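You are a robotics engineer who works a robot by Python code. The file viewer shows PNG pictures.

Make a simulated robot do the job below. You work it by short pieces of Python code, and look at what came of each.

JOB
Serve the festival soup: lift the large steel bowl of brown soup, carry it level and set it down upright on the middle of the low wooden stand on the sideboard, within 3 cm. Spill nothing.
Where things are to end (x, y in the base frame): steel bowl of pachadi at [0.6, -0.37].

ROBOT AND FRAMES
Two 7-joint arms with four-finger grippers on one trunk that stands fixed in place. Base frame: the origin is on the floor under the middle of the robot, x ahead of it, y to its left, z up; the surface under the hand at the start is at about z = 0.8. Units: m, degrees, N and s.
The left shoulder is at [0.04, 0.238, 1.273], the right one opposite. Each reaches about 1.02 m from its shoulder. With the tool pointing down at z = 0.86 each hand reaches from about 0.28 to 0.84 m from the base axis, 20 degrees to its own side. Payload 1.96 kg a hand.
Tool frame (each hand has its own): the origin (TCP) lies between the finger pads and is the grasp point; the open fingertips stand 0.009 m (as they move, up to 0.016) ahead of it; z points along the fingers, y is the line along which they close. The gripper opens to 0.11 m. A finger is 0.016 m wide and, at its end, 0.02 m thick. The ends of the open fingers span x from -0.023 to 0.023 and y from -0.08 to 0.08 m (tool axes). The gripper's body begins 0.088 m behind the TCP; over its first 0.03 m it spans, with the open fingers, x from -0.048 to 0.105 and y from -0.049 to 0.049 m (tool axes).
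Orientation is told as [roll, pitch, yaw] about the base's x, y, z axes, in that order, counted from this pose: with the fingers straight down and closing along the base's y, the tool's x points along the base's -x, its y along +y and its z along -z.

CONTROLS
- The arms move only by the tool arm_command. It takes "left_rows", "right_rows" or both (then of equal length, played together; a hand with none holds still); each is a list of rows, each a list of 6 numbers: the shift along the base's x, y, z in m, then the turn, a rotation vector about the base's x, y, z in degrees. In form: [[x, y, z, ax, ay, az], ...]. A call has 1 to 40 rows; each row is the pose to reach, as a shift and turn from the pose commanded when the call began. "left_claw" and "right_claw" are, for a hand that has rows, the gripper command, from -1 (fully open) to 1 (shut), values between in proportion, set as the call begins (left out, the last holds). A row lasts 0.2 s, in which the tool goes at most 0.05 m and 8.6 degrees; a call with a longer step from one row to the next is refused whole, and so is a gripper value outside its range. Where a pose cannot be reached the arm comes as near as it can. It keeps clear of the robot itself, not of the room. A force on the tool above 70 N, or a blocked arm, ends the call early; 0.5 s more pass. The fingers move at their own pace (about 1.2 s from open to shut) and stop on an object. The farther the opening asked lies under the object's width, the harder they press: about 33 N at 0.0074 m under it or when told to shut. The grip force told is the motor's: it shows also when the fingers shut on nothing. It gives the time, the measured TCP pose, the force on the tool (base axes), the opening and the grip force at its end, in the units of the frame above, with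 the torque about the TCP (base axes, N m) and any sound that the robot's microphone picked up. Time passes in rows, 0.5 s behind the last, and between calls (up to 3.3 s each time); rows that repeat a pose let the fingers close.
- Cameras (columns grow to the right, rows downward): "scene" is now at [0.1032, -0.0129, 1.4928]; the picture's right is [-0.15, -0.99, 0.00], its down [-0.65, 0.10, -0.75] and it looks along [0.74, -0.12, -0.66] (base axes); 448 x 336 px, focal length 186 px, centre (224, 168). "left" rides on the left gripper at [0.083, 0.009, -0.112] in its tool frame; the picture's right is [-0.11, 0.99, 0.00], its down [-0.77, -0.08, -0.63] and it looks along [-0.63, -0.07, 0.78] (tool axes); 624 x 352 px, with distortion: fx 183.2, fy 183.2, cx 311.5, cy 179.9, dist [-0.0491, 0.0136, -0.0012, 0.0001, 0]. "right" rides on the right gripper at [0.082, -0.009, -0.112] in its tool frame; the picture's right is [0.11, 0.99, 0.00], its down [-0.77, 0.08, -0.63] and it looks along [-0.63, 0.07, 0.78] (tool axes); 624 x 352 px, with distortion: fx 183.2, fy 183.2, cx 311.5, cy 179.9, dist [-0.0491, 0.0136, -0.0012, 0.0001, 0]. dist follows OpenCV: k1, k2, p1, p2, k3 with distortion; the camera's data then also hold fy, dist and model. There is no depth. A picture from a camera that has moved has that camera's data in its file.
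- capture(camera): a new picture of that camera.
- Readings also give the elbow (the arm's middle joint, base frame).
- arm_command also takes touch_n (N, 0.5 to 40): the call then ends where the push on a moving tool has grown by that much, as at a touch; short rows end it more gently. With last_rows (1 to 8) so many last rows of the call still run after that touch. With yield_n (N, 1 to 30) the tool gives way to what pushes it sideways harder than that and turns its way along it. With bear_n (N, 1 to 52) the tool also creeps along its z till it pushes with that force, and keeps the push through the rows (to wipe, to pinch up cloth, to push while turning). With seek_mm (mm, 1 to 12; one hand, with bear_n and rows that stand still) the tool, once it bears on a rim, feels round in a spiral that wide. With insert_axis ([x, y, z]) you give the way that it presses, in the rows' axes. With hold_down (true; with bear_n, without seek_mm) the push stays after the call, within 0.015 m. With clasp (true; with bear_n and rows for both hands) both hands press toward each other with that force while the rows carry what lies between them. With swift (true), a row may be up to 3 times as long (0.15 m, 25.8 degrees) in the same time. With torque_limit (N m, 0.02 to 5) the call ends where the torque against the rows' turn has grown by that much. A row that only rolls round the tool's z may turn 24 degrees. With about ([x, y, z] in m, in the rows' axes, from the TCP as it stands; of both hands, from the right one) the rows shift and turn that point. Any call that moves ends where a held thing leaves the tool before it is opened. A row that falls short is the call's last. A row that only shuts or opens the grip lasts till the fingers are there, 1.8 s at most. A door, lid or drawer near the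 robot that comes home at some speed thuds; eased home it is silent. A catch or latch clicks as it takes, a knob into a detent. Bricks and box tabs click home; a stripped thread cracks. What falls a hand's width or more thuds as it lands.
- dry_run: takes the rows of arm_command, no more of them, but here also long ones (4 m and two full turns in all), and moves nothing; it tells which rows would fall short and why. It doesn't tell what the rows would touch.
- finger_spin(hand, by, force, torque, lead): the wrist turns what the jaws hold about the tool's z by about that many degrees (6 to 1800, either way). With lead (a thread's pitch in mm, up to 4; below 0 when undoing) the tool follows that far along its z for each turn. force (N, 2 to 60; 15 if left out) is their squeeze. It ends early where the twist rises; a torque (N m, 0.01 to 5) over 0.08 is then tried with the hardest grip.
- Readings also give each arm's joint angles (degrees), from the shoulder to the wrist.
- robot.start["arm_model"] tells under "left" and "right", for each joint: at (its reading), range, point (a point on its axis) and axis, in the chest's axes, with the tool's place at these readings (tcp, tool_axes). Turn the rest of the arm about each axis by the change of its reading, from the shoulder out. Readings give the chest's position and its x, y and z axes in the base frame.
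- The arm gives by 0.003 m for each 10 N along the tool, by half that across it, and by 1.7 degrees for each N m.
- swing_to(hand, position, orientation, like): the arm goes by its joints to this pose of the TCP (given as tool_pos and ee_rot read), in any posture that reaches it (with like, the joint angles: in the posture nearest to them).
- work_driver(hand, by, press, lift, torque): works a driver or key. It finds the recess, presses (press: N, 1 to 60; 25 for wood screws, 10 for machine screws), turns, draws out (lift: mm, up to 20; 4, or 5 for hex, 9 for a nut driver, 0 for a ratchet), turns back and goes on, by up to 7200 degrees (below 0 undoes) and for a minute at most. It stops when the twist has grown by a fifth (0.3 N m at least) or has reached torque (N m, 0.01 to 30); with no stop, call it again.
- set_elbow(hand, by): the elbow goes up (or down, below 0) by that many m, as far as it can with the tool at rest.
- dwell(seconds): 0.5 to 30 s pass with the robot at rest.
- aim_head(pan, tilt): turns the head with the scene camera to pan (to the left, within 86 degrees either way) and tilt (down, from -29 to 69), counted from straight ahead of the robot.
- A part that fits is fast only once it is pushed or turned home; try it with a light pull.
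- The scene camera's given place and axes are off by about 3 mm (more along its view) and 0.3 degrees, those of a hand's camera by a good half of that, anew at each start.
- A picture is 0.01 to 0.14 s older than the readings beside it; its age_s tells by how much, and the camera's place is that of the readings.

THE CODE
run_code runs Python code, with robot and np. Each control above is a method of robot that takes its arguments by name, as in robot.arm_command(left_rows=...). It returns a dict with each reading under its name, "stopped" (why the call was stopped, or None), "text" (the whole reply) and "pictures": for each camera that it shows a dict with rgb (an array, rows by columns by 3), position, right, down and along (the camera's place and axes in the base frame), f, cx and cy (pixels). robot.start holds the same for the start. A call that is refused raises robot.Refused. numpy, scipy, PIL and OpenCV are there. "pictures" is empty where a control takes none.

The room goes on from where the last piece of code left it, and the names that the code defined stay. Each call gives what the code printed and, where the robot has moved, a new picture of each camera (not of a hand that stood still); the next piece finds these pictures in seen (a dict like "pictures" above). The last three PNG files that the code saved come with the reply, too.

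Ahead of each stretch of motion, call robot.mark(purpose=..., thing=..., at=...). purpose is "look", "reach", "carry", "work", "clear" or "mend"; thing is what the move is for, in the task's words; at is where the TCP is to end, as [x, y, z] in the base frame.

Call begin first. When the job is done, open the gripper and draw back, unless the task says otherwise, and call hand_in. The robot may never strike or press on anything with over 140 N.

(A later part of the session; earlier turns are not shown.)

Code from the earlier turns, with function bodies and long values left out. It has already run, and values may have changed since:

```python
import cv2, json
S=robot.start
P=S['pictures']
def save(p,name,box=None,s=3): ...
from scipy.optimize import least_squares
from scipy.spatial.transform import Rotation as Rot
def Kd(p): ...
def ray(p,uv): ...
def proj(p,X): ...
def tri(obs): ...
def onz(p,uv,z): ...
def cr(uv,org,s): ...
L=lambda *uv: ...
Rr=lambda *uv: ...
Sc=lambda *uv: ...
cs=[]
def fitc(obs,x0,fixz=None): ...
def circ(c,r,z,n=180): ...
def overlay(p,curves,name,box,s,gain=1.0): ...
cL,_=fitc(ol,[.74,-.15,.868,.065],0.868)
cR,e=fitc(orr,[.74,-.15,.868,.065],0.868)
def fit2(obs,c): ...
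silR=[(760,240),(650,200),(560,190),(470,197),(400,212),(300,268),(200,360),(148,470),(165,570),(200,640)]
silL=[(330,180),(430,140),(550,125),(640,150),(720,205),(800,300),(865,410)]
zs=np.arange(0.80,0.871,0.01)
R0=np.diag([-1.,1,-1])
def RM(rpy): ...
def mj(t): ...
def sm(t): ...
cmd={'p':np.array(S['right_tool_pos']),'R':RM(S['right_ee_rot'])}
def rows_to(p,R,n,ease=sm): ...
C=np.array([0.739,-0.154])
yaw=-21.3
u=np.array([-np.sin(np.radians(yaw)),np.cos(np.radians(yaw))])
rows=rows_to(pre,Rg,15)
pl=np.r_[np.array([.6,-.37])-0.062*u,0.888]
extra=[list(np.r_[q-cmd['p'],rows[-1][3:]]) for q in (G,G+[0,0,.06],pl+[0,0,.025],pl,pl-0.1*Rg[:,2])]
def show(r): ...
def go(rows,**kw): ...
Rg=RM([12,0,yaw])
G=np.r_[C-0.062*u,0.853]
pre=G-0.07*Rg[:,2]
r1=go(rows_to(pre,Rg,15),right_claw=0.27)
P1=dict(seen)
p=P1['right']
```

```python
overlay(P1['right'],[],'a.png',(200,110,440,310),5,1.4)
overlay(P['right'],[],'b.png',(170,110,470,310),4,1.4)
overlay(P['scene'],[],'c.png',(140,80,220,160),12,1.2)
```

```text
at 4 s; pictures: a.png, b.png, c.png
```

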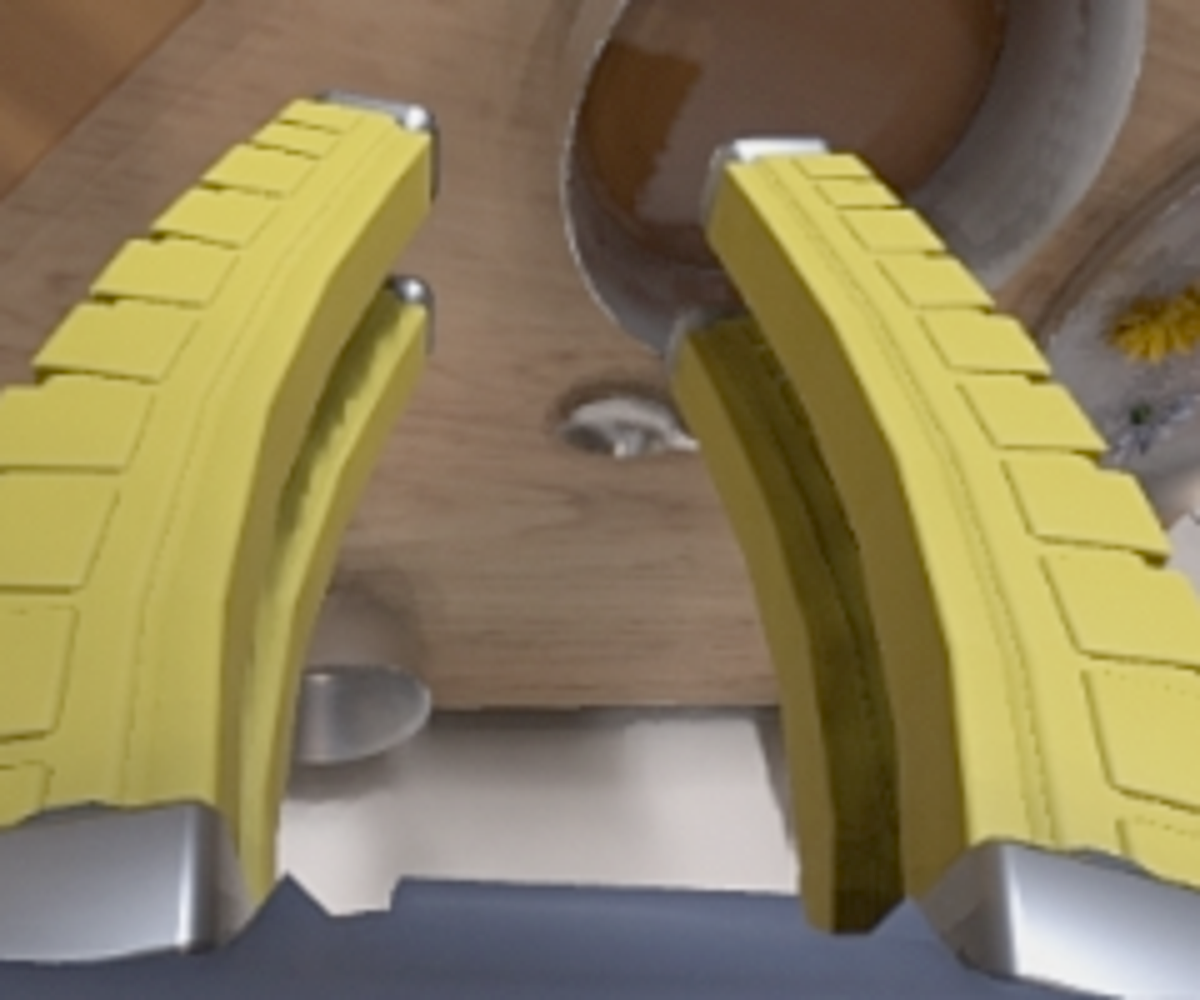

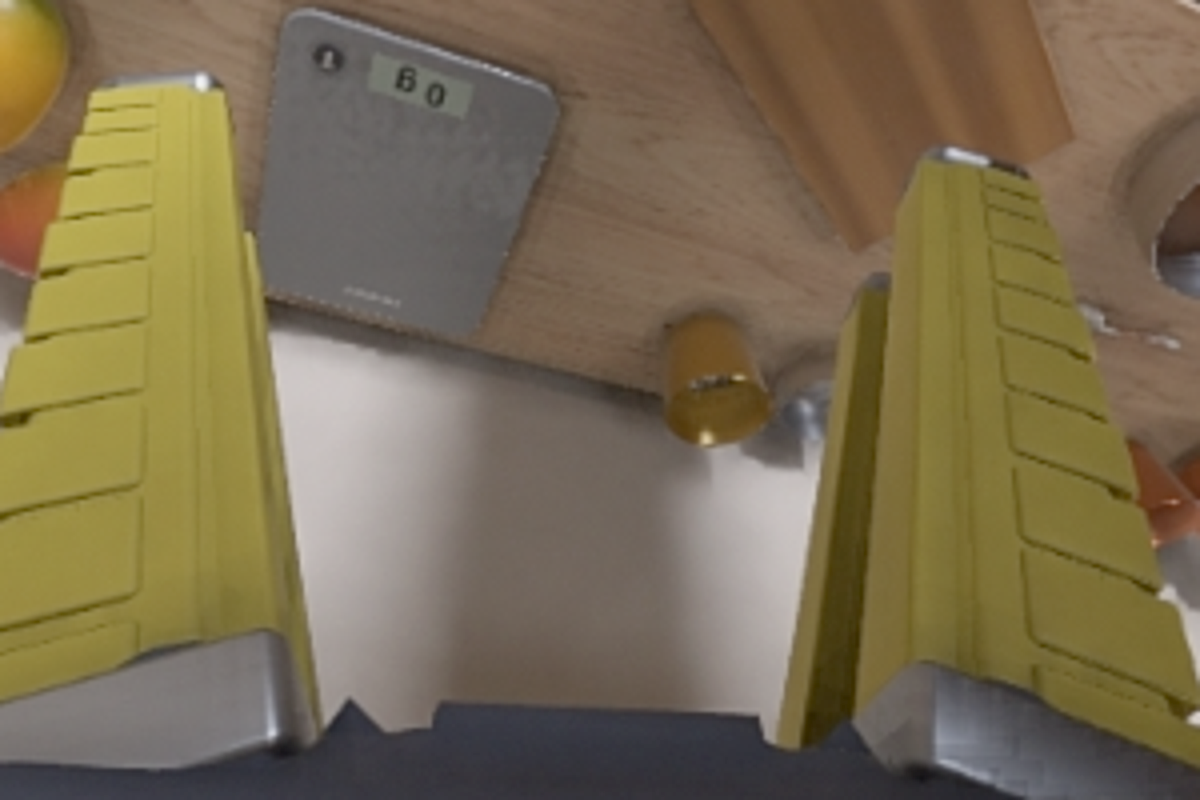

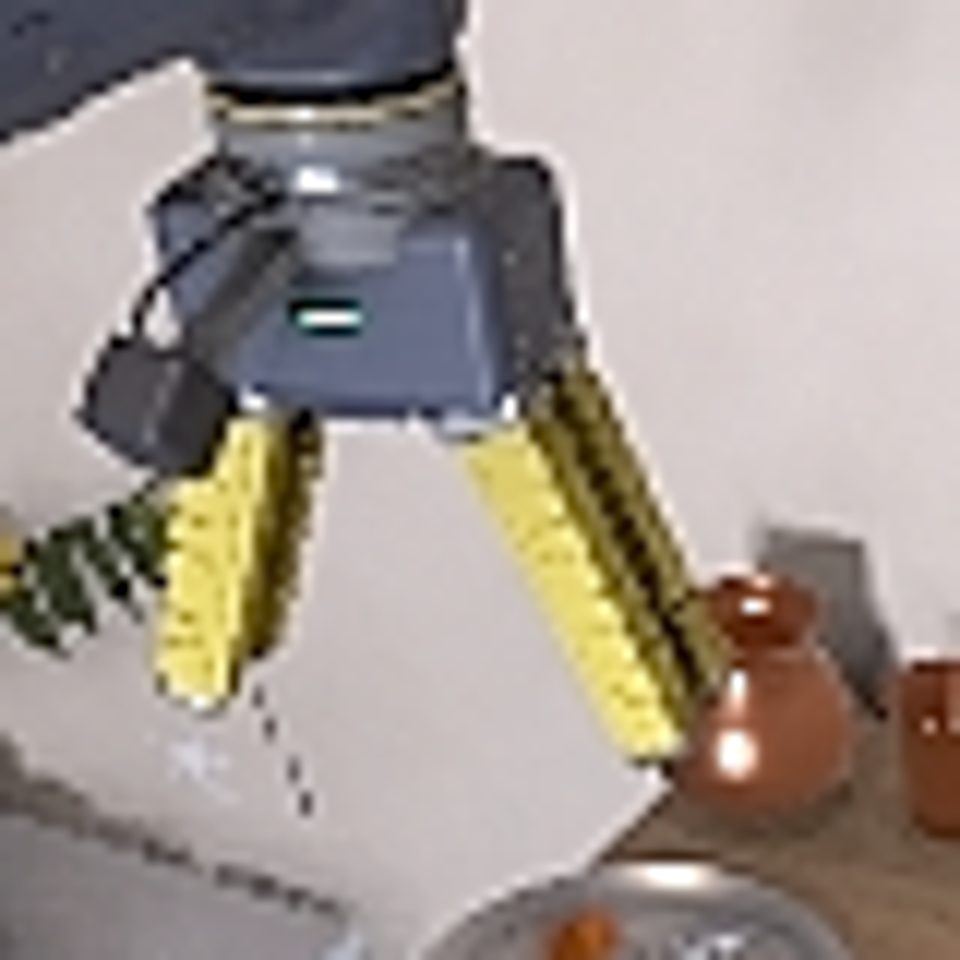

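```python
def toolpt(p,r,uv,x):
    T=np.array(r['right_tool_pos']);R=RM(r['right_ee_rot'])
    o,v=ray(p,uv);o=R.T@(o-T);v=R.T@v
    return o+v*(x-o[0])/v[0]
print('half closed')
for pts in ([(428,135),(330,275),(272,400),(225,600),(215,800)],[(730,168),(830,320),(893,455),(950,650),(970,840)]):
    print(np.array([toolpt(P1['right'],r1,cr(q,(200,110),5),0.023) for q in pts]))
print('far finger')
for pts in ([(425,308),(350,450),(295,600),(272,880)],[(688,337),(770,490),(815,640),(835,930)]):
    print(np.array([toolpt(P1['right'],r1,cr(q,(200,110),5),-0.007) for q in pts]))
print('open')
for pts in ([(222,92),(240,300),(275,625)],[(920,165),(918,400),(918,660)]):
    print(np.array([toolpt(P['right'],S,cr(q,(170,110),4),0.023) for q in pts]))
```

```text
half closed
[[ 0.023  -0.0209  0.0063]
 [ 0.023  -0.0276 -0.0296]
 [ 0.023  -0.0289 -0.0502]
 [ 0.023  -0.0272 -0.0721]
 [ 0.023  -0.0238 -0.0867]]
[[ 0.023   0.0222  0.0054]
 [ 0.023   0.0286 -0.0297]
 [ 0.023   0.0299 -0.051 ]
 [ 0.023   0.0284 -0.0725]
 [ 0.023   0.0249 -0.087 ]]
far finger
[[-0.007  -0.0208  0.0059]
 [-0.007  -0.027  -0.0268]
 [-0.007  -0.029  -0.0508]
 [-0.007  -0.0247 -0.0803]]
[[-0.007   0.0219  0.0042]
 [-0.007   0.0296 -0.0283]
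 [-0.007   0.0309 -0.0517]
 [-0.007   0.0262 -0.0825]]
open
[[ 0.023  -0.0628  0.007 ]
 [ 0.023  -0.0413 -0.0461]
 [ 0.023  -0.0257 -0.0844]]
[[ 0.023   0.0631  0.005 ]
 [ 0.023   0.0397 -0.0542]
 [ 0.023   0.0281 -0.0848]]
at 4 s; pictures: none, as the robot has not moved
```

```python
AM=S['arm_model']['right'];chest=np.array(S['chest position'])
def fk(q):
    pts=[np.array(x) for x in AM['point']];T=np.eye(4);out=[]
    for i in range(7):
        out.append((T@np.r_[pts[i],1])[:3]+chest)
        Rm=Rot.from_rotvec(np.array(AM['axis'][i])/np.linalg.norm(AM['axis'][i])*np.radians(q[i]-AM['at'][i])).as_matrix()
        M=np.eye(4);M[:3,:3]=Rm;M[:3,3]=pts[i]-Rm@pts[i];T=T@M
    return (T@np.r_[AM['tcp'],1])[:3]+chest,T[:3,:3]@np.array(AM['tool_axes']).T,out
q1=np.array(r1['right_joint angles']);print(fk(q1)[0])
lo,hi=np.array(AM['range']).T
def ik(p,R,q0):
    def f(q):
        a,b,_=fk(q);return np.r_[(a-p)*100,Rot.from_matrix(b@R.T).as_rotvec()*30,(q-q0)*0.002]
    s=least_squares(f,np.clip(q0,lo+3.1,hi-3.1),bounds=(lo+3,hi-3));return s.x,np.linalg.norm(s.fun[:6])
def pose(c,zp,yaw,lean,rp=0.057):
    uu=np.array([-np.sin(np.radians(yaw)),np.cos(np.radians(yaw))]);R=RM([lean,0,yaw])
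    return np.r_[np.array(c)-rp*uu,zp]-0.006*R[:,2],R
def row(p,R): return list(map(float,np.r_[p-cmd['p'],Rot.from_matrix(R@cmd['R'].T).as_rotvec(degrees=True)]))
for yw in (-5,-21,-40,-55,-65):
    seq=[pose(C,.842,yw,34),pose(C,.905,yw,34),pose([.6,-.37],.905,yw,34),pose([.6,-.37],.877,yw,34),pose([.6,-.37],.97,yw,34,0.08)]
    print(yw,robot.dry_run(right_rows=[row(*s) for s in seq])['text'])
    q=q1
    for s in seq:
        q,e=ik(*s,q);print('   ',np.round(q),round(e,3),fk(q)[2][3])
```

```text
[ 0.71   -0.2246  0.9206]
-5 every row is in reach
    [ 56. -10.  50.  54. 117. 135. 109.] 0.001 [ 0.4147 -0.1856  1.0423]
    [ 56.  -9.  41.  61. 110. 153. 102.] 0.001 [ 0.418  -0.1874  1.0474]
    [ 76.  -4.  96.  78.  54. 148.  51.] 0.002 [ 0.469  -0.2379  1.1624]
    [ 72.  -4.  94.  76.  59. 147.  53.] 0.0 [ 0.4612 -0.241   1.1358]
    [ 85.  -2.  99.  79.  44. 147.  49.] 0.0 [ 0.4802 -0.2563  1.227 ]
-21 every row is in reach
    [ 51. -17.  51.  71. 118. 133. 120.] 0.001 [ 0.3862 -0.1366  1.0156]
    [ 52. -16.  45.  76. 110. 149. 114.] 0.001 [ 0.3932 -0.14    1.0239]
    [ 75.  -8.  96.  90.  62. 147.  60.] 0.002 [ 0.4664 -0.2115  1.1559]
    [ 71.  -7.  95.  88.  66. 146.  62.] 0.0 [ 0.458  -0.2134  1.1285]
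    [ 85.  -5. 100.  92.  51. 145.  56.] 0.0 [ 0.4804 -0.2303  1.2261]
-40 every row is in reach
    [ 41. -20.  42.  85. 129. 126. 146.] 0.001 [ 0.3377 -0.1076  0.9716]
    [ 43. -18.  35.  90. 123. 140. 143.] 0.0 [ 0.3488 -0.1197  0.9778]
    [ 23.  16.  27. 103. 150. 161. 142.] 0.001 [ 0.2334 -0.3776  0.8989]
    [ 23.  13.  29. 101. 150. 157. 141.] 0.0 [ 0.2305 -0.3571  0.8904]
    [ 24.  25.  23. 107. 161. 161. 153.] 1.161 [ 0.2271 -0.4381  0.924 ]
-55 right hand would fall short: row 1, 2 (row 1: the arm would meet the robot's body; short by 0.018 m and 8.0 degrees; another posture of the arm reaches the last pose)
    [ 34. -20.  32.  92. 136. 119. 169.] 0.514 [ 0.2984 -0.1032  0.9389]
    [ 36. -18.  26.  97. 130. 130. 168.] 0.0 [ 0.3134 -0.1125  0.9474]
    [ 21.  11.  29. 112. 147. 155. 158.] 0.001 [ 0.2195 -0.3376  0.8797]
    [ 20.   8.  32. 110. 147. 150. 156.] 0.0 [ 0.2161 -0.3138  0.8729]
    [ 21.  22.  24. 117. 156. 161. 167.] 0.0 [ 0.2102 -0.4193  0.9055]
-65 right hand would fall short: row 1, 2, 3 (row 1: the arm would meet the robot's body; short by 0.031 m and 16.0 degrees; another posture of the arm reaches the last pose)
    [ 34. -20.  33.  95. 132. 124. 169.] 4.918 [ 0.2992 -0.1037  0.9393]
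    [ 36. -20.  27. 101. 123. 134. 169.] 3.292 [ 0.312  -0.1011  0.9508]
    [ 21.   4.  32. 117. 136. 156. 160.] 0.001 [ 0.2246 -0.2887  0.8728]
    [ 21.   0.  36. 115. 138. 149. 158.] 0.0 [ 0.2233 -0.26    0.8696]
    [ 20.  15.  27. 122. 145. 161. 169.] 1.409 [ 0.2092 -0.3698  0.8846]
at 4 s; pictures: scene
```

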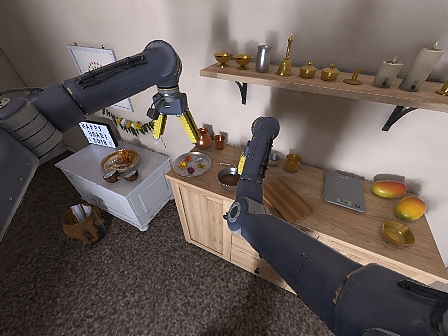

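```python
print('B',tri([L(567,330),Rr(590,522),(P1['right'],(248.5,99))]),'C',tri([L(495,463),Rr(320,665),(P1['right'],(166,184))]))
def finger(q,side):
    # inner and back outline in tool y,z
    y,z=0.0235,-0.087;pts=[]
    for i,(l,t0,t1) in enumerate(((.0154,.034,.032),(.0215,.032,.029),(.021,.029,.026),(.040,.026,.02))):
        a=np.radians(21.5-(i+1)*q)
        for s in np.linspace(0,1,9):
            yy=y+l*s*np.sin(a);zz=z+l*s*np.cos(a);t=t0+(t1-t0)*s
            for w in (0,.5,1): pts.append((yy+w*t*np.cos(a),zz-w*t*np.sin(a)))
        y+=l*np.sin(a);z+=l*np.cos(a)
    pts=np.array(pts)
    return np.vstack([np.c_[np.full(len(pts),x),side*pts[:,0],pts[:,1]] for x in (-.023,-.007,.007,.023)])
def rwall(z): return np.interp(z,[.80,.81,.82,.83,.868],[.038,.047,.053,.057,.0655])
stand=np.array([c[:2] for c in cs[:4]],np.float32)
def clear(p,R,q,c=C,dz=0):
    o={}
    for side in (1,-1):
        X=finger(q,side)@R.T+p;r=np.hypot(*(X[:,:2]-c).T)
        zz=np.linspace(.80,.868,69);d=np.hypot(r[:,None]-rwall(zz)[None],X[:,2:3]-dz-zz[None]).min()
        ds=min(np.hypot(max(0,-cv2.pointPolygonTest(stand,(float(x[0]),float(x[1])),True)),max(0,x[2]-.836)) for x in X)
        o[side]=(round(d,4),round(X[:,2].min(),4),round(ds,4))
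    return o
YAW=-7;LEAN=34
G,Rg=pose(C,.842,YAW,LEAN);print(G)
n=10;d=G-cmd['p'];rv=Rot.from_matrix(Rg@cmd['R'].T).as_rotvec(degrees=True)
rows=[]
for i in range(n):
    t=(i+1)/n;a=sm(min(1,t/0.7));b=sm(t)
    off=np.r_[d[0]*a,d[1]*b,d[2]*b]
    rows.append(list(map(float,np.r_[off,rv*a])))
    print(i,cmd['p']+off,clear(cmd['p']+off,Rot.from_rotvec(rv*a,degrees=True).as_matrix()@cmd['R'],9.0))
print(robot.dry_run(right_rows=rows)['text'])
```

```text
B (array([ 0.6706, -0.2615,  0.8324]), [0.0016, 0.0002, 0.0018]) C (array([ 0.7236, -0.3961,  0.8357]), [0.0007, 0.0001, 0.0008])
[ 0.7316 -0.2139  0.847 ]
0 [ 0.7123 -0.225   0.9194] {1: (np.float64(0.0462), np.float64(0.9137), np.float64(0.1003)), -1: (np.float64(0.0457), np.float64(0.8975), np.float64(0.0631))}
1 [ 0.7152 -0.2241  0.9137] {1: (np.float64(0.0416), np.float64(0.9093), np.float64(0.0977)), -1: (np.float64(0.039), np.float64(0.89), np.float64(0.0569))}
2 [ 0.7192 -0.2229  0.9054] {1: (np.float64(0.0351), np.float64(0.9023), np.float64(0.0939)), -1: (np.float64(0.0294), np.float64(0.8794), np.float64(0.049))}
3 [ 0.7236 -0.2213  0.8952] {1: (np.float64(0.0276), np.float64(0.8936), np.float64(0.0896)), -1: (np.float64(0.0188), np.float64(0.867), np.float64(0.0419))}
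4 [ 0.7276 -0.2196  0.8842] {1: (np.float64(0.0202), np.float64(0.8841), np.float64(0.0853)), -1: (np.float64(0.0109), np.float64(0.8542), np.float64(0.0376))}
5 [ 0.7305 -0.2179  0.8732] {1: (np.float64(0.0153), np.float64(0.8742), np.float64(0.0817)), -1: (np.float64(0.0102), np.float64(0.842), np.float64(0.0339))}
6 [ 0.7316 -0.2164  0.8631] {1: (np.float64(0.0138), np.float64(0.8645), np.float64(0.079)), -1: (np.float64(0.0104), np.float64(0.8315), np.float64(0.0293))}
7 [ 0.7316 -0.2151  0.8547] {1: (np.float64(0.0124), np.float64(0.8562), np.float64(0.0773)), -1: (np.float64(0.011), np.float64(0.8232), np.float64(0.0256))}
8 [ 0.7316 -0.2142  0.8491] {1: (np.float64(0.0115), np.float64(0.8505), np.float64(0.0763)), -1: (np.float64(0.0114), np.float64(0.8175), np.float64(0.0234))}
9 [ 0.7316 -0.2139  0.847 ] {1: (np.float64(0.011), np.float64(0.8484), np.float64(0.0759)), -1: (np.float64(0.0116), np.float64(0.8154), np.float64(0.0226))}
every row is in reach
at 4 s; pictures: scene
```

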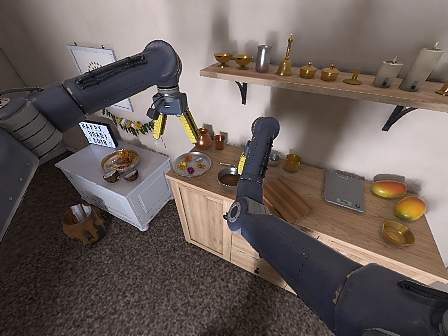

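```python
robot.mark(purpose='reach',thing='large steel bowl of brown soup',at=list(map(float,G)))
r2=go(rows,right_claw=0.42)
P2={'right':robot.capture(camera='right')['pictures']['right']}
overlay(P2['right'],[(circ(C,.0655,.868),(0,255,0)),(circ(C,.056,.83),(255,0,0))],'b.png',(230,20,490,260),5,1.5)
```

```text
time_s: 5.9
left_tool_pos: [0.6846, 0.0572, 1.1464]
left_ee_rot: [0.0, 0.1, -21.3]
left_wrist_force: [0.1, -0.4, -0.3]
left_torque: [0.0, 0.01, -0.01]
left_gripper_width: 0.11
left_gripper_force: 0.1
left_joint angles: [94.5, 15.3, -81.5, 72.3, 135.2, -125.2, 80.0]
left_elbow: [0.473, 0.3249, 1.3091]
right_tool_pos: [0.731, -0.2124, 0.846]
right_ee_rot: [34.0, -0.1, -7.1]
right_wrist_force: [0.2, -0.4, -0.8]
right_torque: [0.03, -0.01, 0.0]
right_gripper_width: 0.0328
right_gripper_force: 4.0
right_joint angles: [54.5, -10.8, 49.0, 57.0, 118.0, 135.5, 110.9]
right_elbow: [0.4096, -0.1808, 1.0341]
right joints allow a turn about the tool's z of: [60.0, -310.0]
chest position: [-0.0009, 0.0001, 1.2728]
chest axes: [[1.0, 0.0, 0.0], [0.0, 1.0, 0.0], [0.0, 0.0, 1.0]]
head pan, tilt: [-8.8, 41.2]
at 6 s; pictures: scene, right, b.png
```

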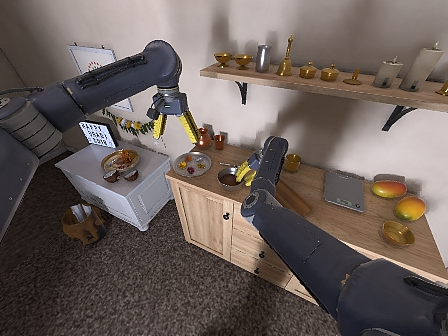

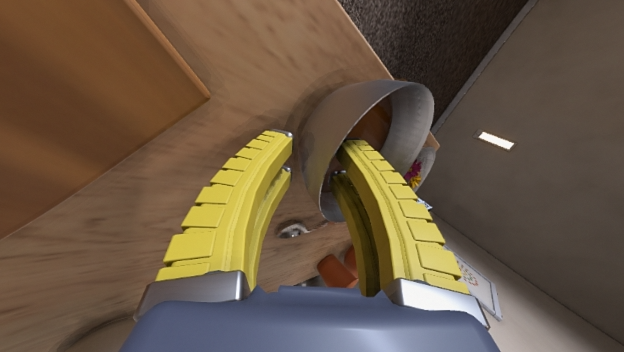

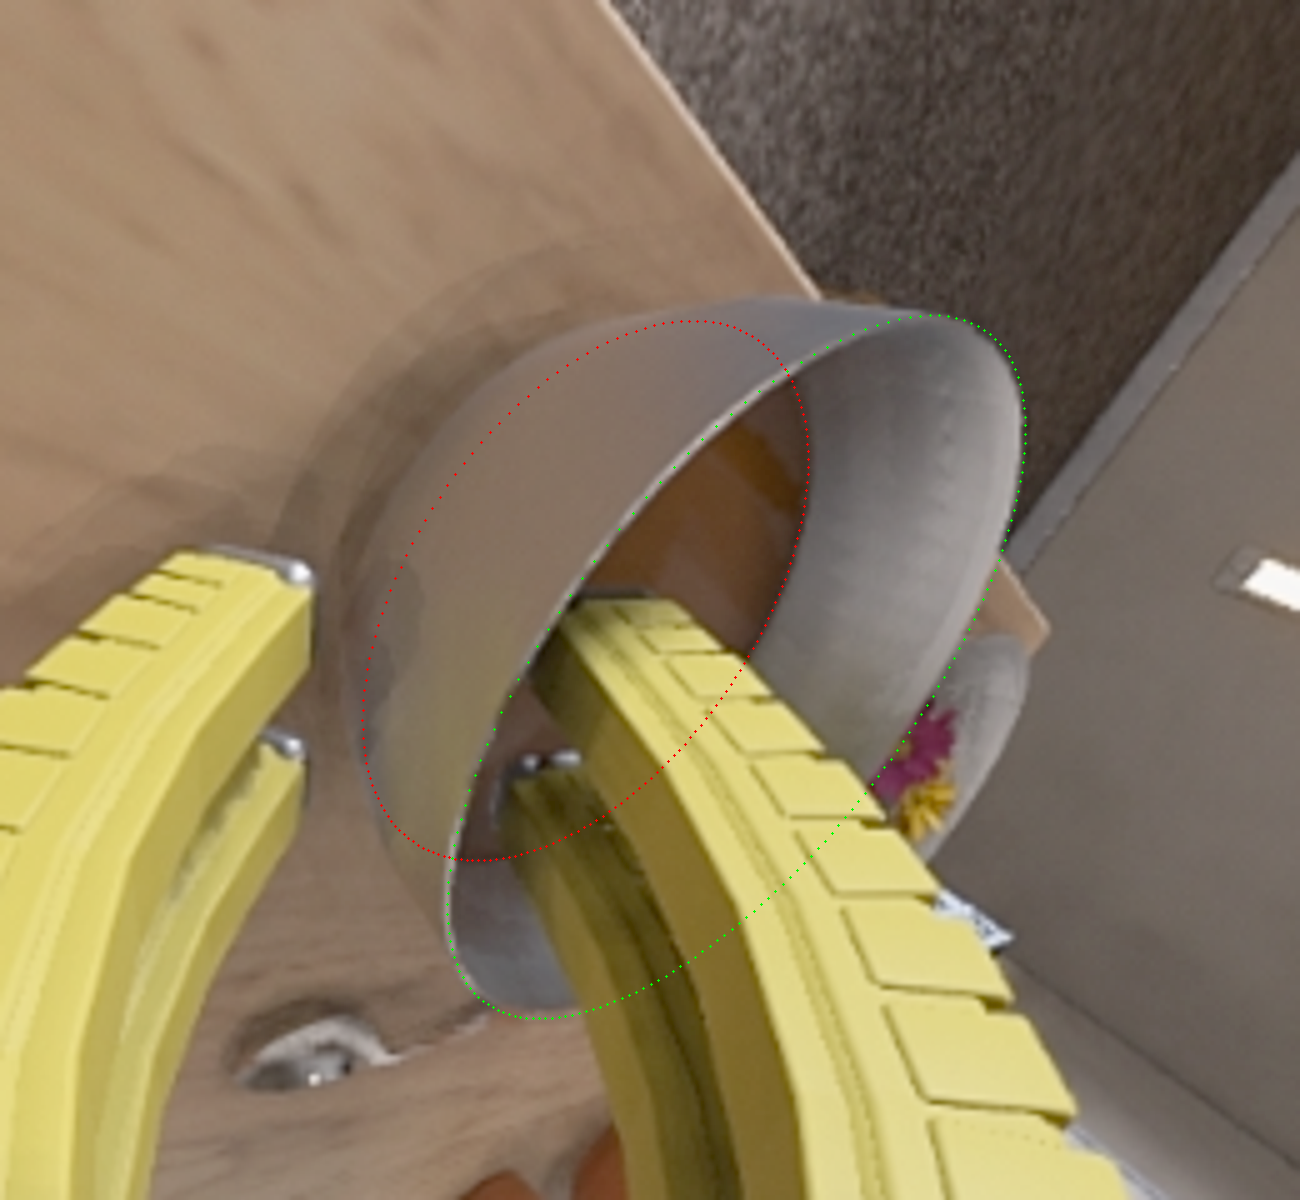

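```python
sil=[(900,312),(820,300),(740,297),(640,312),(540,345),(440,425),(370,530),(345,640),(352,750),(385,855),(440,930)]
zs=np.arange(0.805,0.870,0.005);p=P2['right']
M=np.array([[np.hypot(*(onz(p,cr(q,(230,20),5),z)[:2]-C)) for z in zs] for q in sil]);print(np.c_[zs,M.min(0),M[:4].min(0),M[7:].min(0)])
for pts in ([(308,592),(195,745),(130,865),(80,1060)],[(560,615),(680,780),(745,905),(800,1100)]):
    print(np.array([toolpt(p,r2,cr(q,(230,20),5),0.023) for q in pts]))
```

```text
[[0.805  0.0438 0.0539 0.0445]
 [0.81   0.0475 0.0537 0.0475]
 [0.815  0.0507 0.054  0.0507]
 [0.82   0.0541 0.055  0.0541]
 [0.825  0.056  0.0565 0.056 ]
 [0.83   0.0583 0.0586 0.0583]
 [0.835  0.0606 0.0606 0.0611]
 [0.84   0.0616 0.0616 0.0617]
 [0.845  0.063  0.063  0.063 ]
 [0.85   0.0633 0.0634 0.0633]
 [0.855  0.0628 0.0646 0.0628]
 [0.86   0.0635 0.0644 0.0635]
 [0.865  0.0652 0.0652 0.0653]]
[[ 0.023  -0.0155  0.0036]
 [ 0.023  -0.0243 -0.0342]
 [ 0.023  -0.0268 -0.0531]
 [ 0.023  -0.0256 -0.0738]]
[[ 0.023   0.02    0.0039]
 [ 0.023   0.0287 -0.0332]
 [ 0.023   0.0306 -0.0523]
 [ 0.023   0.0288 -0.0736]]
at 6 s; pictures: none, as the robot has not moved
```

```python
robot.mark(purpose='reach',thing='large steel bowl of brown soup',at=list(map(float,G+[0,-0.002,0])))
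r3=go([[0,-0.001,0,0,0,0],[0,-0.002,0,0,0,0],[0,-0.002,0,0,0,0],[0,-0.002,0,0,0,0]],right_claw=1)
P3={'right':robot.capture(camera='right')['pictures']['right']}
overlay(P3['right'],[(circ(C,.0655,.868),(0,255,0)),(circ(C,.056,.83),(255,0,0))],'b.png',(230,20,490,260),5,1.5)
```

```text
time_s: 6.8
left_tool_pos: [0.6846, 0.0572, 1.1464]
left_ee_rot: [0.0, 0.1, -21.3]
left_wrist_force: [0.0, 1.3, 0.0]
left_mean force: [-0.18, -0.19, -0.05]
left_torque: [-0.02, 0.0, 0.0]
left_gripper_width: 0.11
left_gripper_force: 0.0
left_joint angles: [94.5, 15.3, -81.5, 72.3, 135.2, -125.2, 80.0]
left_elbow: [0.473, 0.3249, 1.3091]
right_tool_pos: [0.7334, -0.214, 0.845]
right_ee_rot: [34.0, -0.1, -7.1]
right_wrist_force: [-0.5, -0.1, 0.2]
right_mean force: [0.06, 0.42, -0.25]
right_torque: [-0.13, 0.03, 0.02]
right_gripper_width: 0.0046
right_gripper_force: 22.7
right_joint angles: [54.5, -10.7, 49.0, 57.0, 117.9, 135.6, 110.8]
right_elbow: [0.4075, -0.1807, 1.0333]
right joints allow a turn about the tool's z of: [60.0, -310.0]
chest position: [-0.0009, 0.0001, 1.2728]
chest axes: [[1.0, 0.0, 0.0], [0.0, 1.0, 0.0], [0.0, 0.0, 1.0]]
head pan, tilt: [-8.8, 41.2]
at 7 s; pictures: scene, right, b.png
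```

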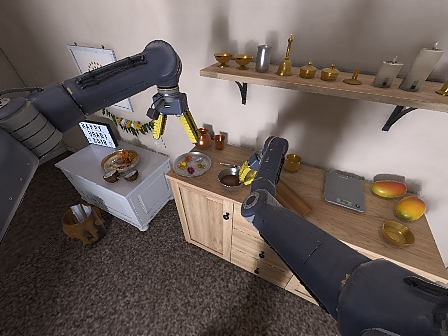

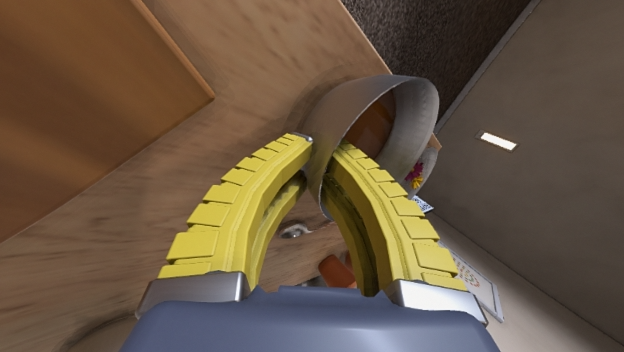

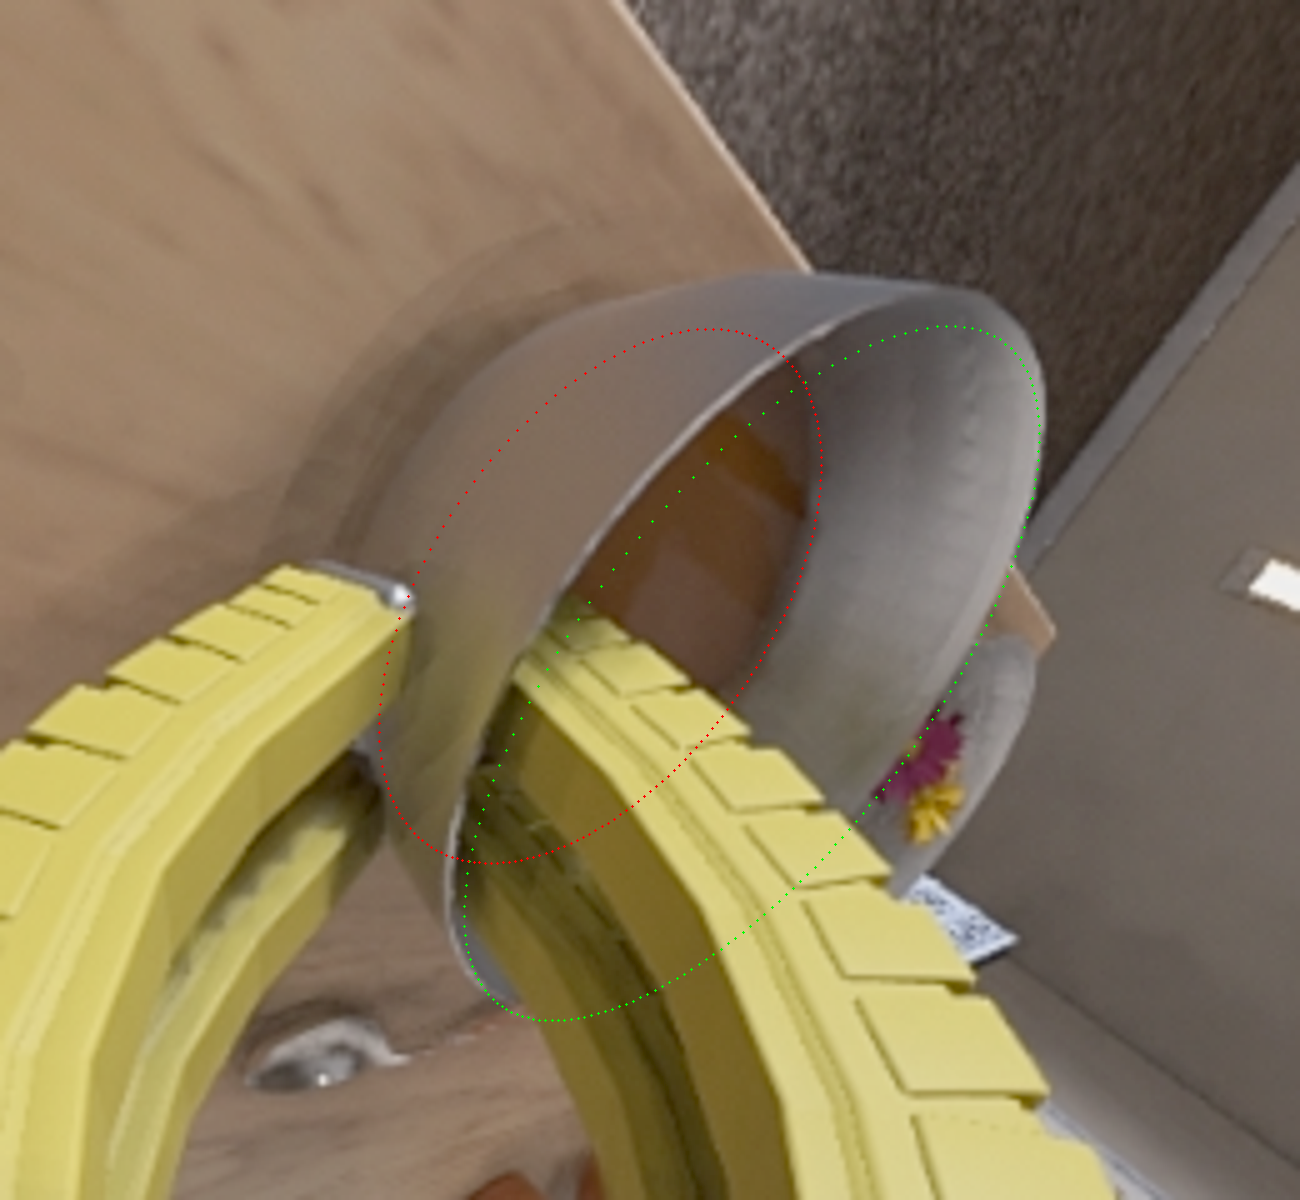

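```python
P3b=dict(seen)
from scipy.ndimage import map_coordinates,gaussian_filter
def rim3(x,r=.0655,n=720):
    t=np.linspace(0,2*np.pi,n,endpoint=False)
    return np.c_[r*np.cos(t),r*np.sin(t),0*t]@Rot.from_rotvec([x[3],x[4],0],degrees=True).as_matrix().T+x[:3]
def fitrim(p,uvs,x0,r=.0652):
    def f(x):
        nrm=Rot.from_rotvec([x[3],x[4],0],degrees=True).apply([0,0,1.]);out=[]
        c=proj(p,rim3(x,r));a=c;b=np.roll(c,-1,0);ab=b-a
        for q in uvs:
            t=np.clip(((q-a)*ab).sum(1)/(ab*ab).sum(1),0,1);dv=q-(a+t[:,None]*ab);dd=np.hypot(*dv.T);i=dd.argmin()
            out.append(dd[i]*np.sign(ab[i,0]*dv[i,1]-ab[i,1]*dv[i,0]))
        return np.array(out)
    s=least_squares(f,x0,x_scale=[.001,.001,.001,1,1]);return s.x,np.round(np.sqrt(np.mean(s.fun**2)),2)
u2=[(448,900),(460,820),(492,725),(545,635),(600,555),(660,482),(730,412),(800,362),(880,325),(950,316),(1005,350),(1025,420),(1015,510),(985,600),(940,695),(885,780),(560,1015),(500,1010),(462,970)]
print('before',fitrim(P2['right'],[np.array(cr(q,(230,20),5)) for q in u2],[*C,.868,0,0]))
u3=[(450,890),(462,810),(495,720),(545,625),(590,552),(650,478),(720,405),(820,332),(900,297),(970,288),(1025,325),(1047,400),(1035,500),(1000,600),(950,695),(890,785),(505,1005),(465,965)]
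x3,e=fitrim(P3['right'],[np.array(cr(q,(230,20),5)) for q in u3],[*C,.868,0,0]);print('gripped',x3,e)
overlay(P3b['right'],[(rim3(x3,n=150),(0,255,0))],'b.png',(230,20,490,260),5,1.5)
```

```text
before (array([ 0.7388, -0.154 ,  0.8684,  0.4343, -0.4629]), np.float64(0.34))
gripped [ 0.7338 -0.1571  0.8691  0.5277 -0.6875] 0.24
at 7 s; pictures: b.png
```

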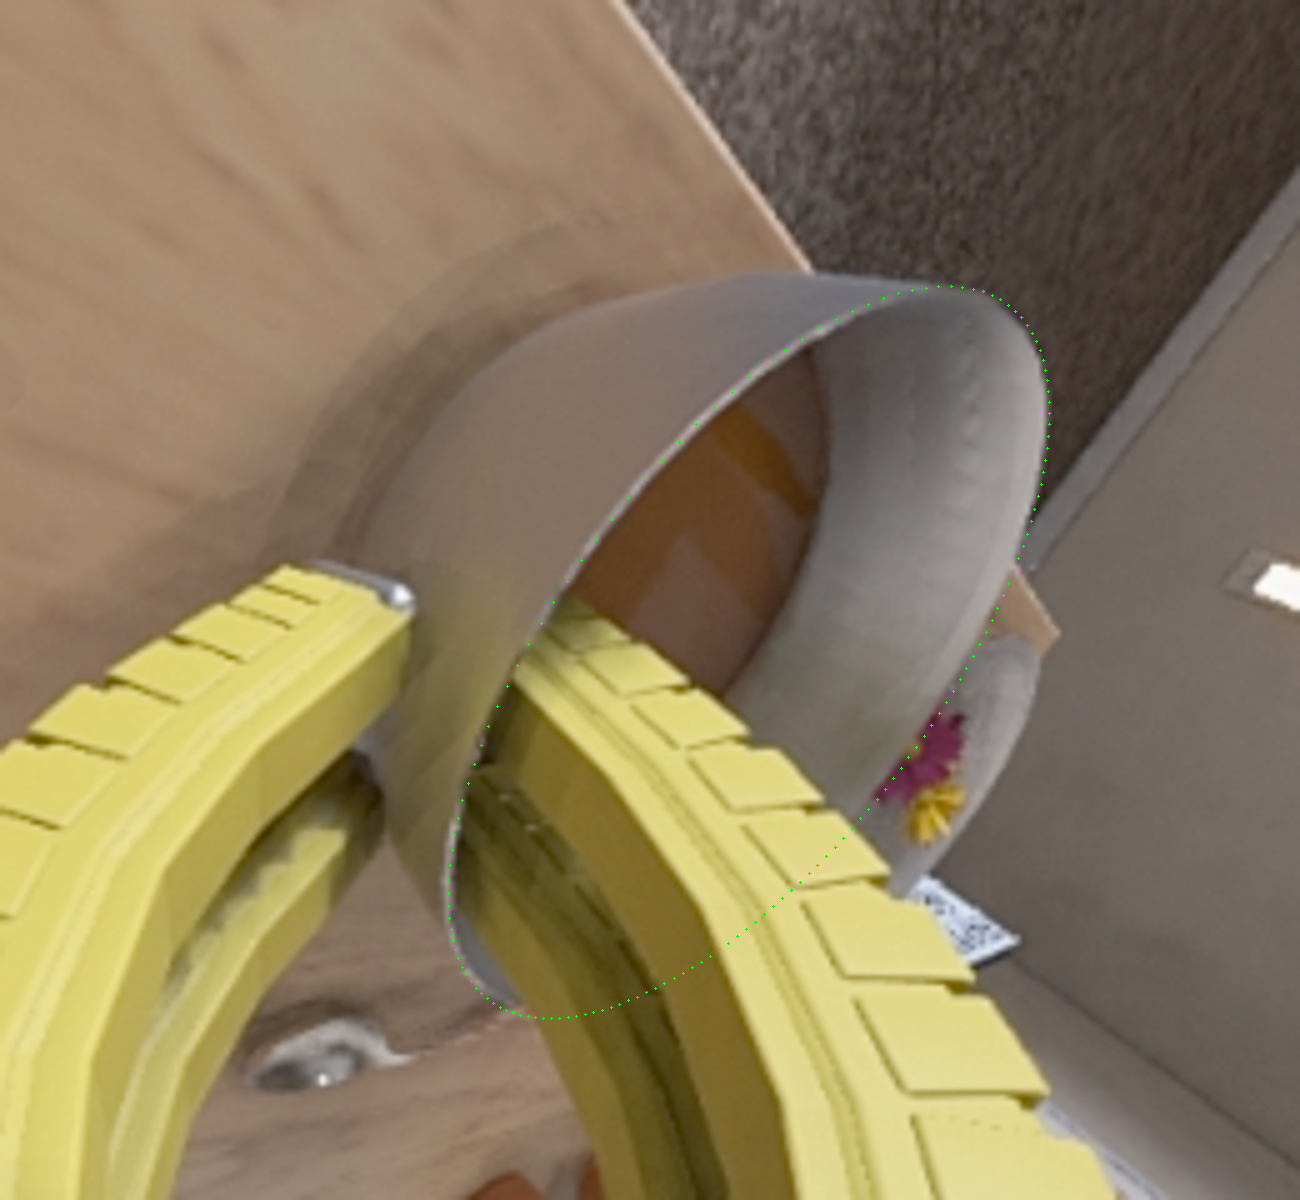

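```python
tgt=cmd['p']+[0,0,0.015]
robot.mark(purpose='carry',thing='large steel bowl of brown soup',at=list(map(float,tgt)))
r4=go(rows_to(tgt,cmd['R'],4))
P4={'right':robot.capture(camera='right')['pictures']['right']}
x4=x3.copy();x4[:3]+=np.array(r4['right_tool_pos'])-np.array(r3['right_tool_pos'])
overlay(P4['right'],[(rim3(x4,n=150),(0,255,0))],'b.png',(230,20,490,260),5,1.5)
```

```text
time_s: 8.4
left_tool_pos: [0.6847, 0.0572, 1.1463]
left_ee_rot: [0.0, 0.1, -21.3]
left_wrist_force: [-0.5, 0.6, -0.1]
left_torque: [0.0, 0.0, -0.03]
left_gripper_width: 0.11
left_gripper_force: 0.0
left_joint angles: [94.5, 15.3, -81.5, 72.3, 135.2, -125.2, 80.0]
left_elbow: [0.473, 0.3249, 1.3091]
right_tool_pos: [0.7313, -0.2155, 0.8614]
right_ee_rot: [33.7, -0.1, -7.2]
right_wrist_force: [-0.1, -0.4, -3.7]
right_torque: [-0.18, 0.02, -0.01]
right_gripper_width: 0.0028
right_gripper_force: 31.4
right_joint angles: [54.6, -11.0, 47.5, 59.1, 115.8, 139.6, 109.0]
right_elbow: [0.4127, -0.1784, 1.0367]
right joints allow a turn about the tool's z of: [70.0, -310.0]
chest position: [-0.0008, 0.0001, 1.2728]
chest axes: [[1.0, 0.0, -0.0001], [0.0, 1.0, 0.0], [0.0001, 0.0, 1.0]]
head pan, tilt: [-8.8, 41.2]
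at 8 s; pictures: scene, right, b.png
```

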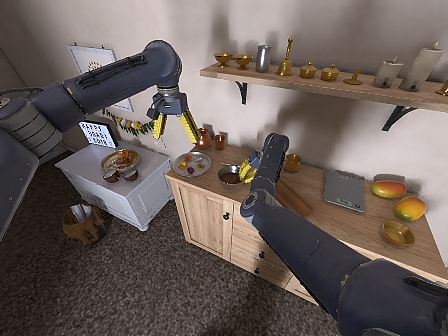

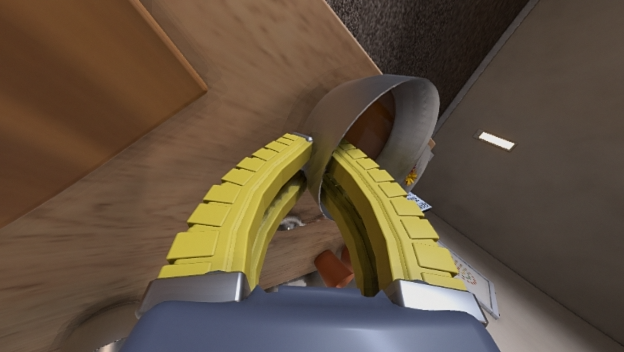

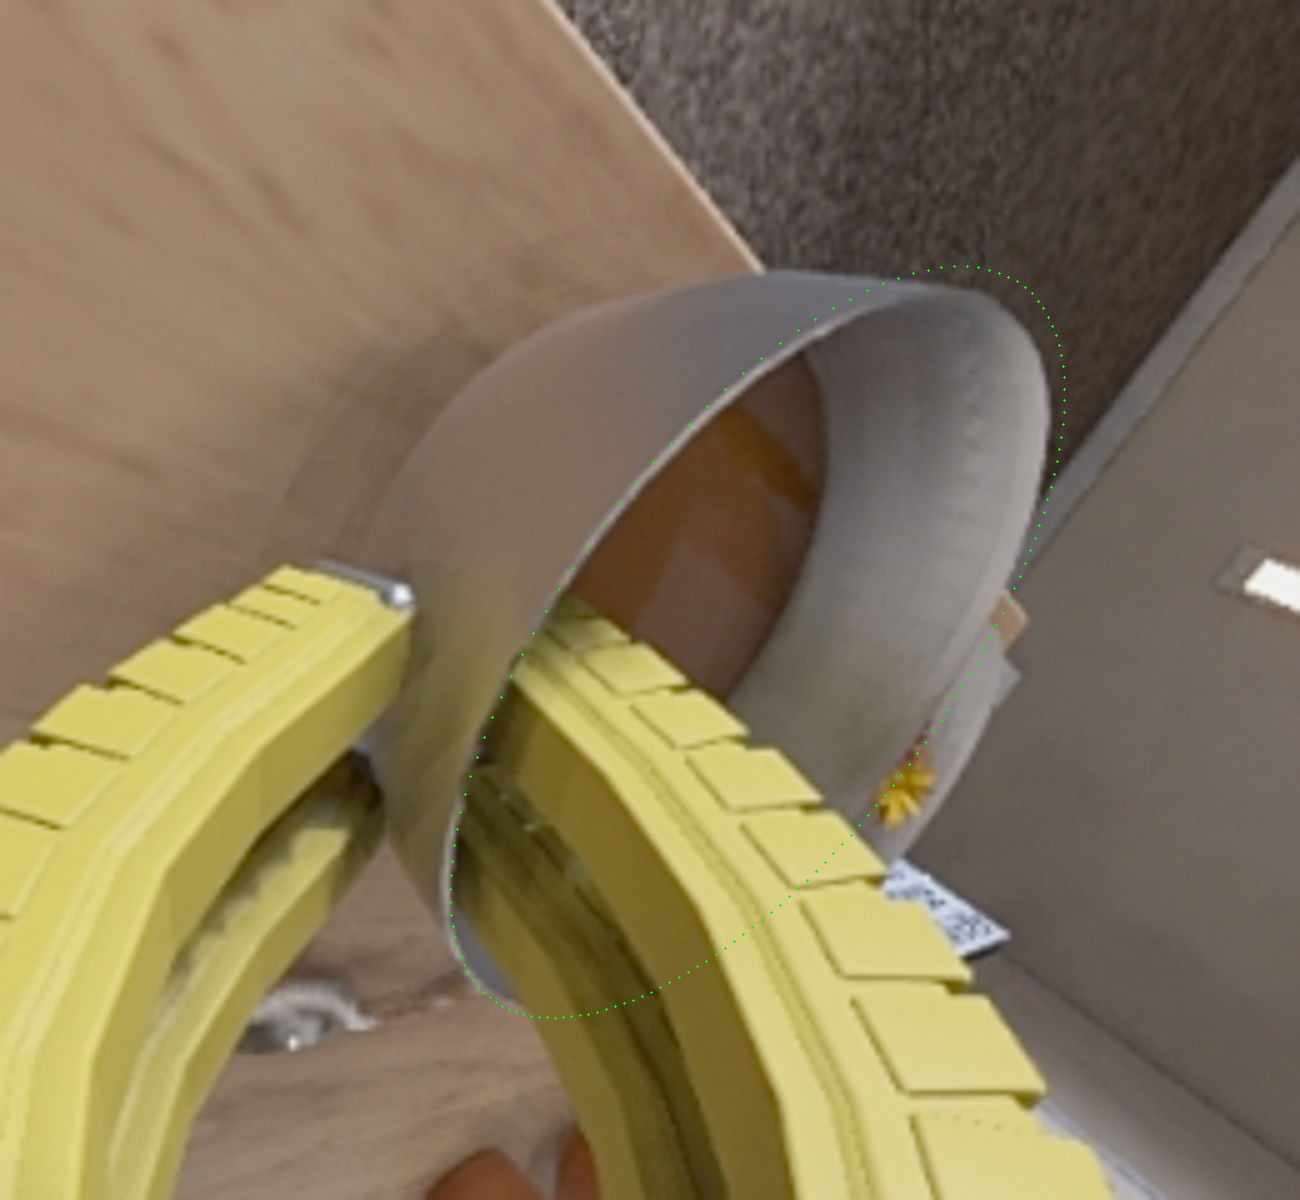

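```python
x4,e=fitrim(P4['right'],[np.array(cr(q,(230,20),5)) for q in u3],x3);print(x4,e)
off=x4[:3]-np.array(r4['right_tool_pos']);print('rim centre from TCP',off)
# table height from the front edge seen by two cameras
print('corner',tri([L(1302,268),Rr(1315,615),(P1['right'],(528,125.5))]))
print('spoon',tri([L(795,484),(P1['right'],cr((195,980),(295,55),7)),(P2['right'],cr((315,1060),(230,20),5))]))
cA=tri([L(165,102),Rr(445,102)])[0];cB=tri([L(567,330),Rr(590,522),(P1['right'],(248.5,99)),(P2['right'],(210.5,98))])[0];print(cA,cB,(cA+cB+cs[2]+cs[3])/4)
T=np.array([0.599,-0.3695])
end=np.r_[T-off[:2],0.847+0.035+0.008]
n=19;p0=cmd['p'].copy();top=0.847+0.065
rows=[]
for i in range(n):
    t=(i+1)/n
    h=mj(np.clip((t-0.08)/0.84,0,1))
    z=p0[2]+(top-p0[2])*sm(min(1,t/0.36))+(end[2]-top)*sm(np.clip((t-0.66)/0.34,0,1))
    q=np.r_[p0[:2]+(end[:2]-p0[:2])*h,z];rows.append(list(map(float,np.r_[q-p0,0,0,0])))
    c=q[:2]+off[:2]
    print(i,q,'base z',round(0.80+q[2]-.847,3),'gap to stand',round(-cv2.pointPolygonTest(stand,(float(c[0]),float(c[1])),True)-0.06,3))
print(robot.dry_run(right_rows=rows)['text'])
```

```text
[ 0.7343 -0.1576  0.884   0.3939 -0.7217] 0.24
rim centre from TCP [0.003  0.0579 0.0226]
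corner (array([0.8672, 0.1774, 0.8058]), [0.0001, 0.0013, 0.0014])
spoon (array([ 0.8545, -0.221 ,  0.8149]), [0.0009, 0.0014, 0.001])
[ 0.469  -0.3443  0.8371] [ 0.671  -0.2615  0.8324] [ 0.5966 -0.3701  0.8347]
0 [ 0.7316 -0.2159  0.8649] base z 0.818 gap to stand 0.058
1 [ 0.7316 -0.216   0.8723] base z 0.825 gap to stand 0.058
2 [ 0.7307 -0.2174  0.8824] base z 0.835 gap to stand 0.056
3 [ 0.7277 -0.2221  0.8933] base z 0.846 gap to stand 0.05
4 [ 0.7218 -0.2313  0.9031] base z 0.856 gap to stand 0.039
5 [ 0.7129 -0.2452  0.9099] base z 0.863 gap to stand 0.023
6 [ 0.7011 -0.2635  0.912 ] base z 0.865 gap to stand 0.001
7 [ 0.6872 -0.2852  0.912 ] base z 0.865 gap to stand -0.025
8 [ 0.6718 -0.3093  0.912 ] base z 0.865 gap to stand -0.053
9 [ 0.6559 -0.334   0.912 ] base z 0.865 gap to stand -0.071
10 [ 0.6405 -0.358   0.912 ] base z 0.865 gap to stand -0.087
11 [ 0.6265 -0.3798  0.912 ] base z 0.865 gap to stand -0.102
12 [ 0.6148 -0.3981  0.9117] base z 0.865 gap to stand -0.115
13 [ 0.6058 -0.412   0.9091] base z 0.862 gap to stand -0.124
14 [ 0.5999 -0.4212  0.9049] base z 0.858 gap to stand -0.13
15 [ 0.5969 -0.4259  0.8998] base z 0.853 gap to stand -0.133
16 [ 0.596  -0.4273  0.895 ] base z 0.848 gap to stand -0.132
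17 [ 0.596  -0.4274  0.8914] base z 0.844 gap to stand -0.132
18 [ 0.596  -0.4274  0.89  ] base z 0.843 gap to stand -0.132
every row is in reach
at 8 s; pictures: scene
```

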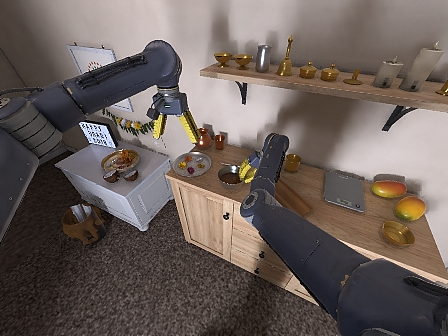

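```python
robot.mark(purpose='carry',thing='large steel bowl of brown soup',at=list(map(float,end)))
r5=go(rows)
P5={'right':robot.capture(camera='right')['pictures']['right']}
x5=x4.copy();x5[:3]=np.array(r5['right_tool_pos'])+off
SC=np.array([cA,cB,cs[2],cs[3]]);edge=np.vstack([np.linspace(SC[i],SC[(i+1)%4],40) for i in range(4)])
overlay(P5['right'],[(rim3(x5,n=150),(0,255,0)),(edge,(255,0,0))],'b.png',(140,0,500,280),4,1.5)
```

```text
time_s: 12.5
left_tool_pos: [0.6847, 0.0572, 1.1463]
left_ee_rot: [0.0, 0.1, -21.3]
left_wrist_force: [0.3, 0.0, 0.1]
left_torque: [0.02, -0.02, -0.04]
left_gripper_width: 0.11
left_gripper_force: 0.0
left_joint angles: [94.5, 15.3, -81.5, 72.3, 135.2, -125.2, 80.0]
left_elbow: [0.473, 0.3249, 1.3091]
right_tool_pos: [0.596, -0.4271, 0.8896]
right_ee_rot: [33.9, -0.1, -7.3]
right_wrist_force: [-1.1, 0.4, -3.4]
right_torque: [-0.17, 0.05, -0.02]
right_gripper_width: 0.0028
right_gripper_force: 31.0
right_joint angles: [32.3, 25.8, 13.7, 78.3, 159.2, 163.5, 111.9]
right_elbow: [0.277, -0.4386, 0.9566]
right joints allow a turn about the tool's z of: [60.0, -280.0]
chest position: [-0.0008, 0.0001, 1.2728]
chest axes: [[1.0, 0.0, -0.0001], [0.0, 1.0, 0.0], [0.0001, 0.0, 1.0]]
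head pan, tilt: [-8.8, 41.2]
at 13 s; pictures: scene, right, b.png
```

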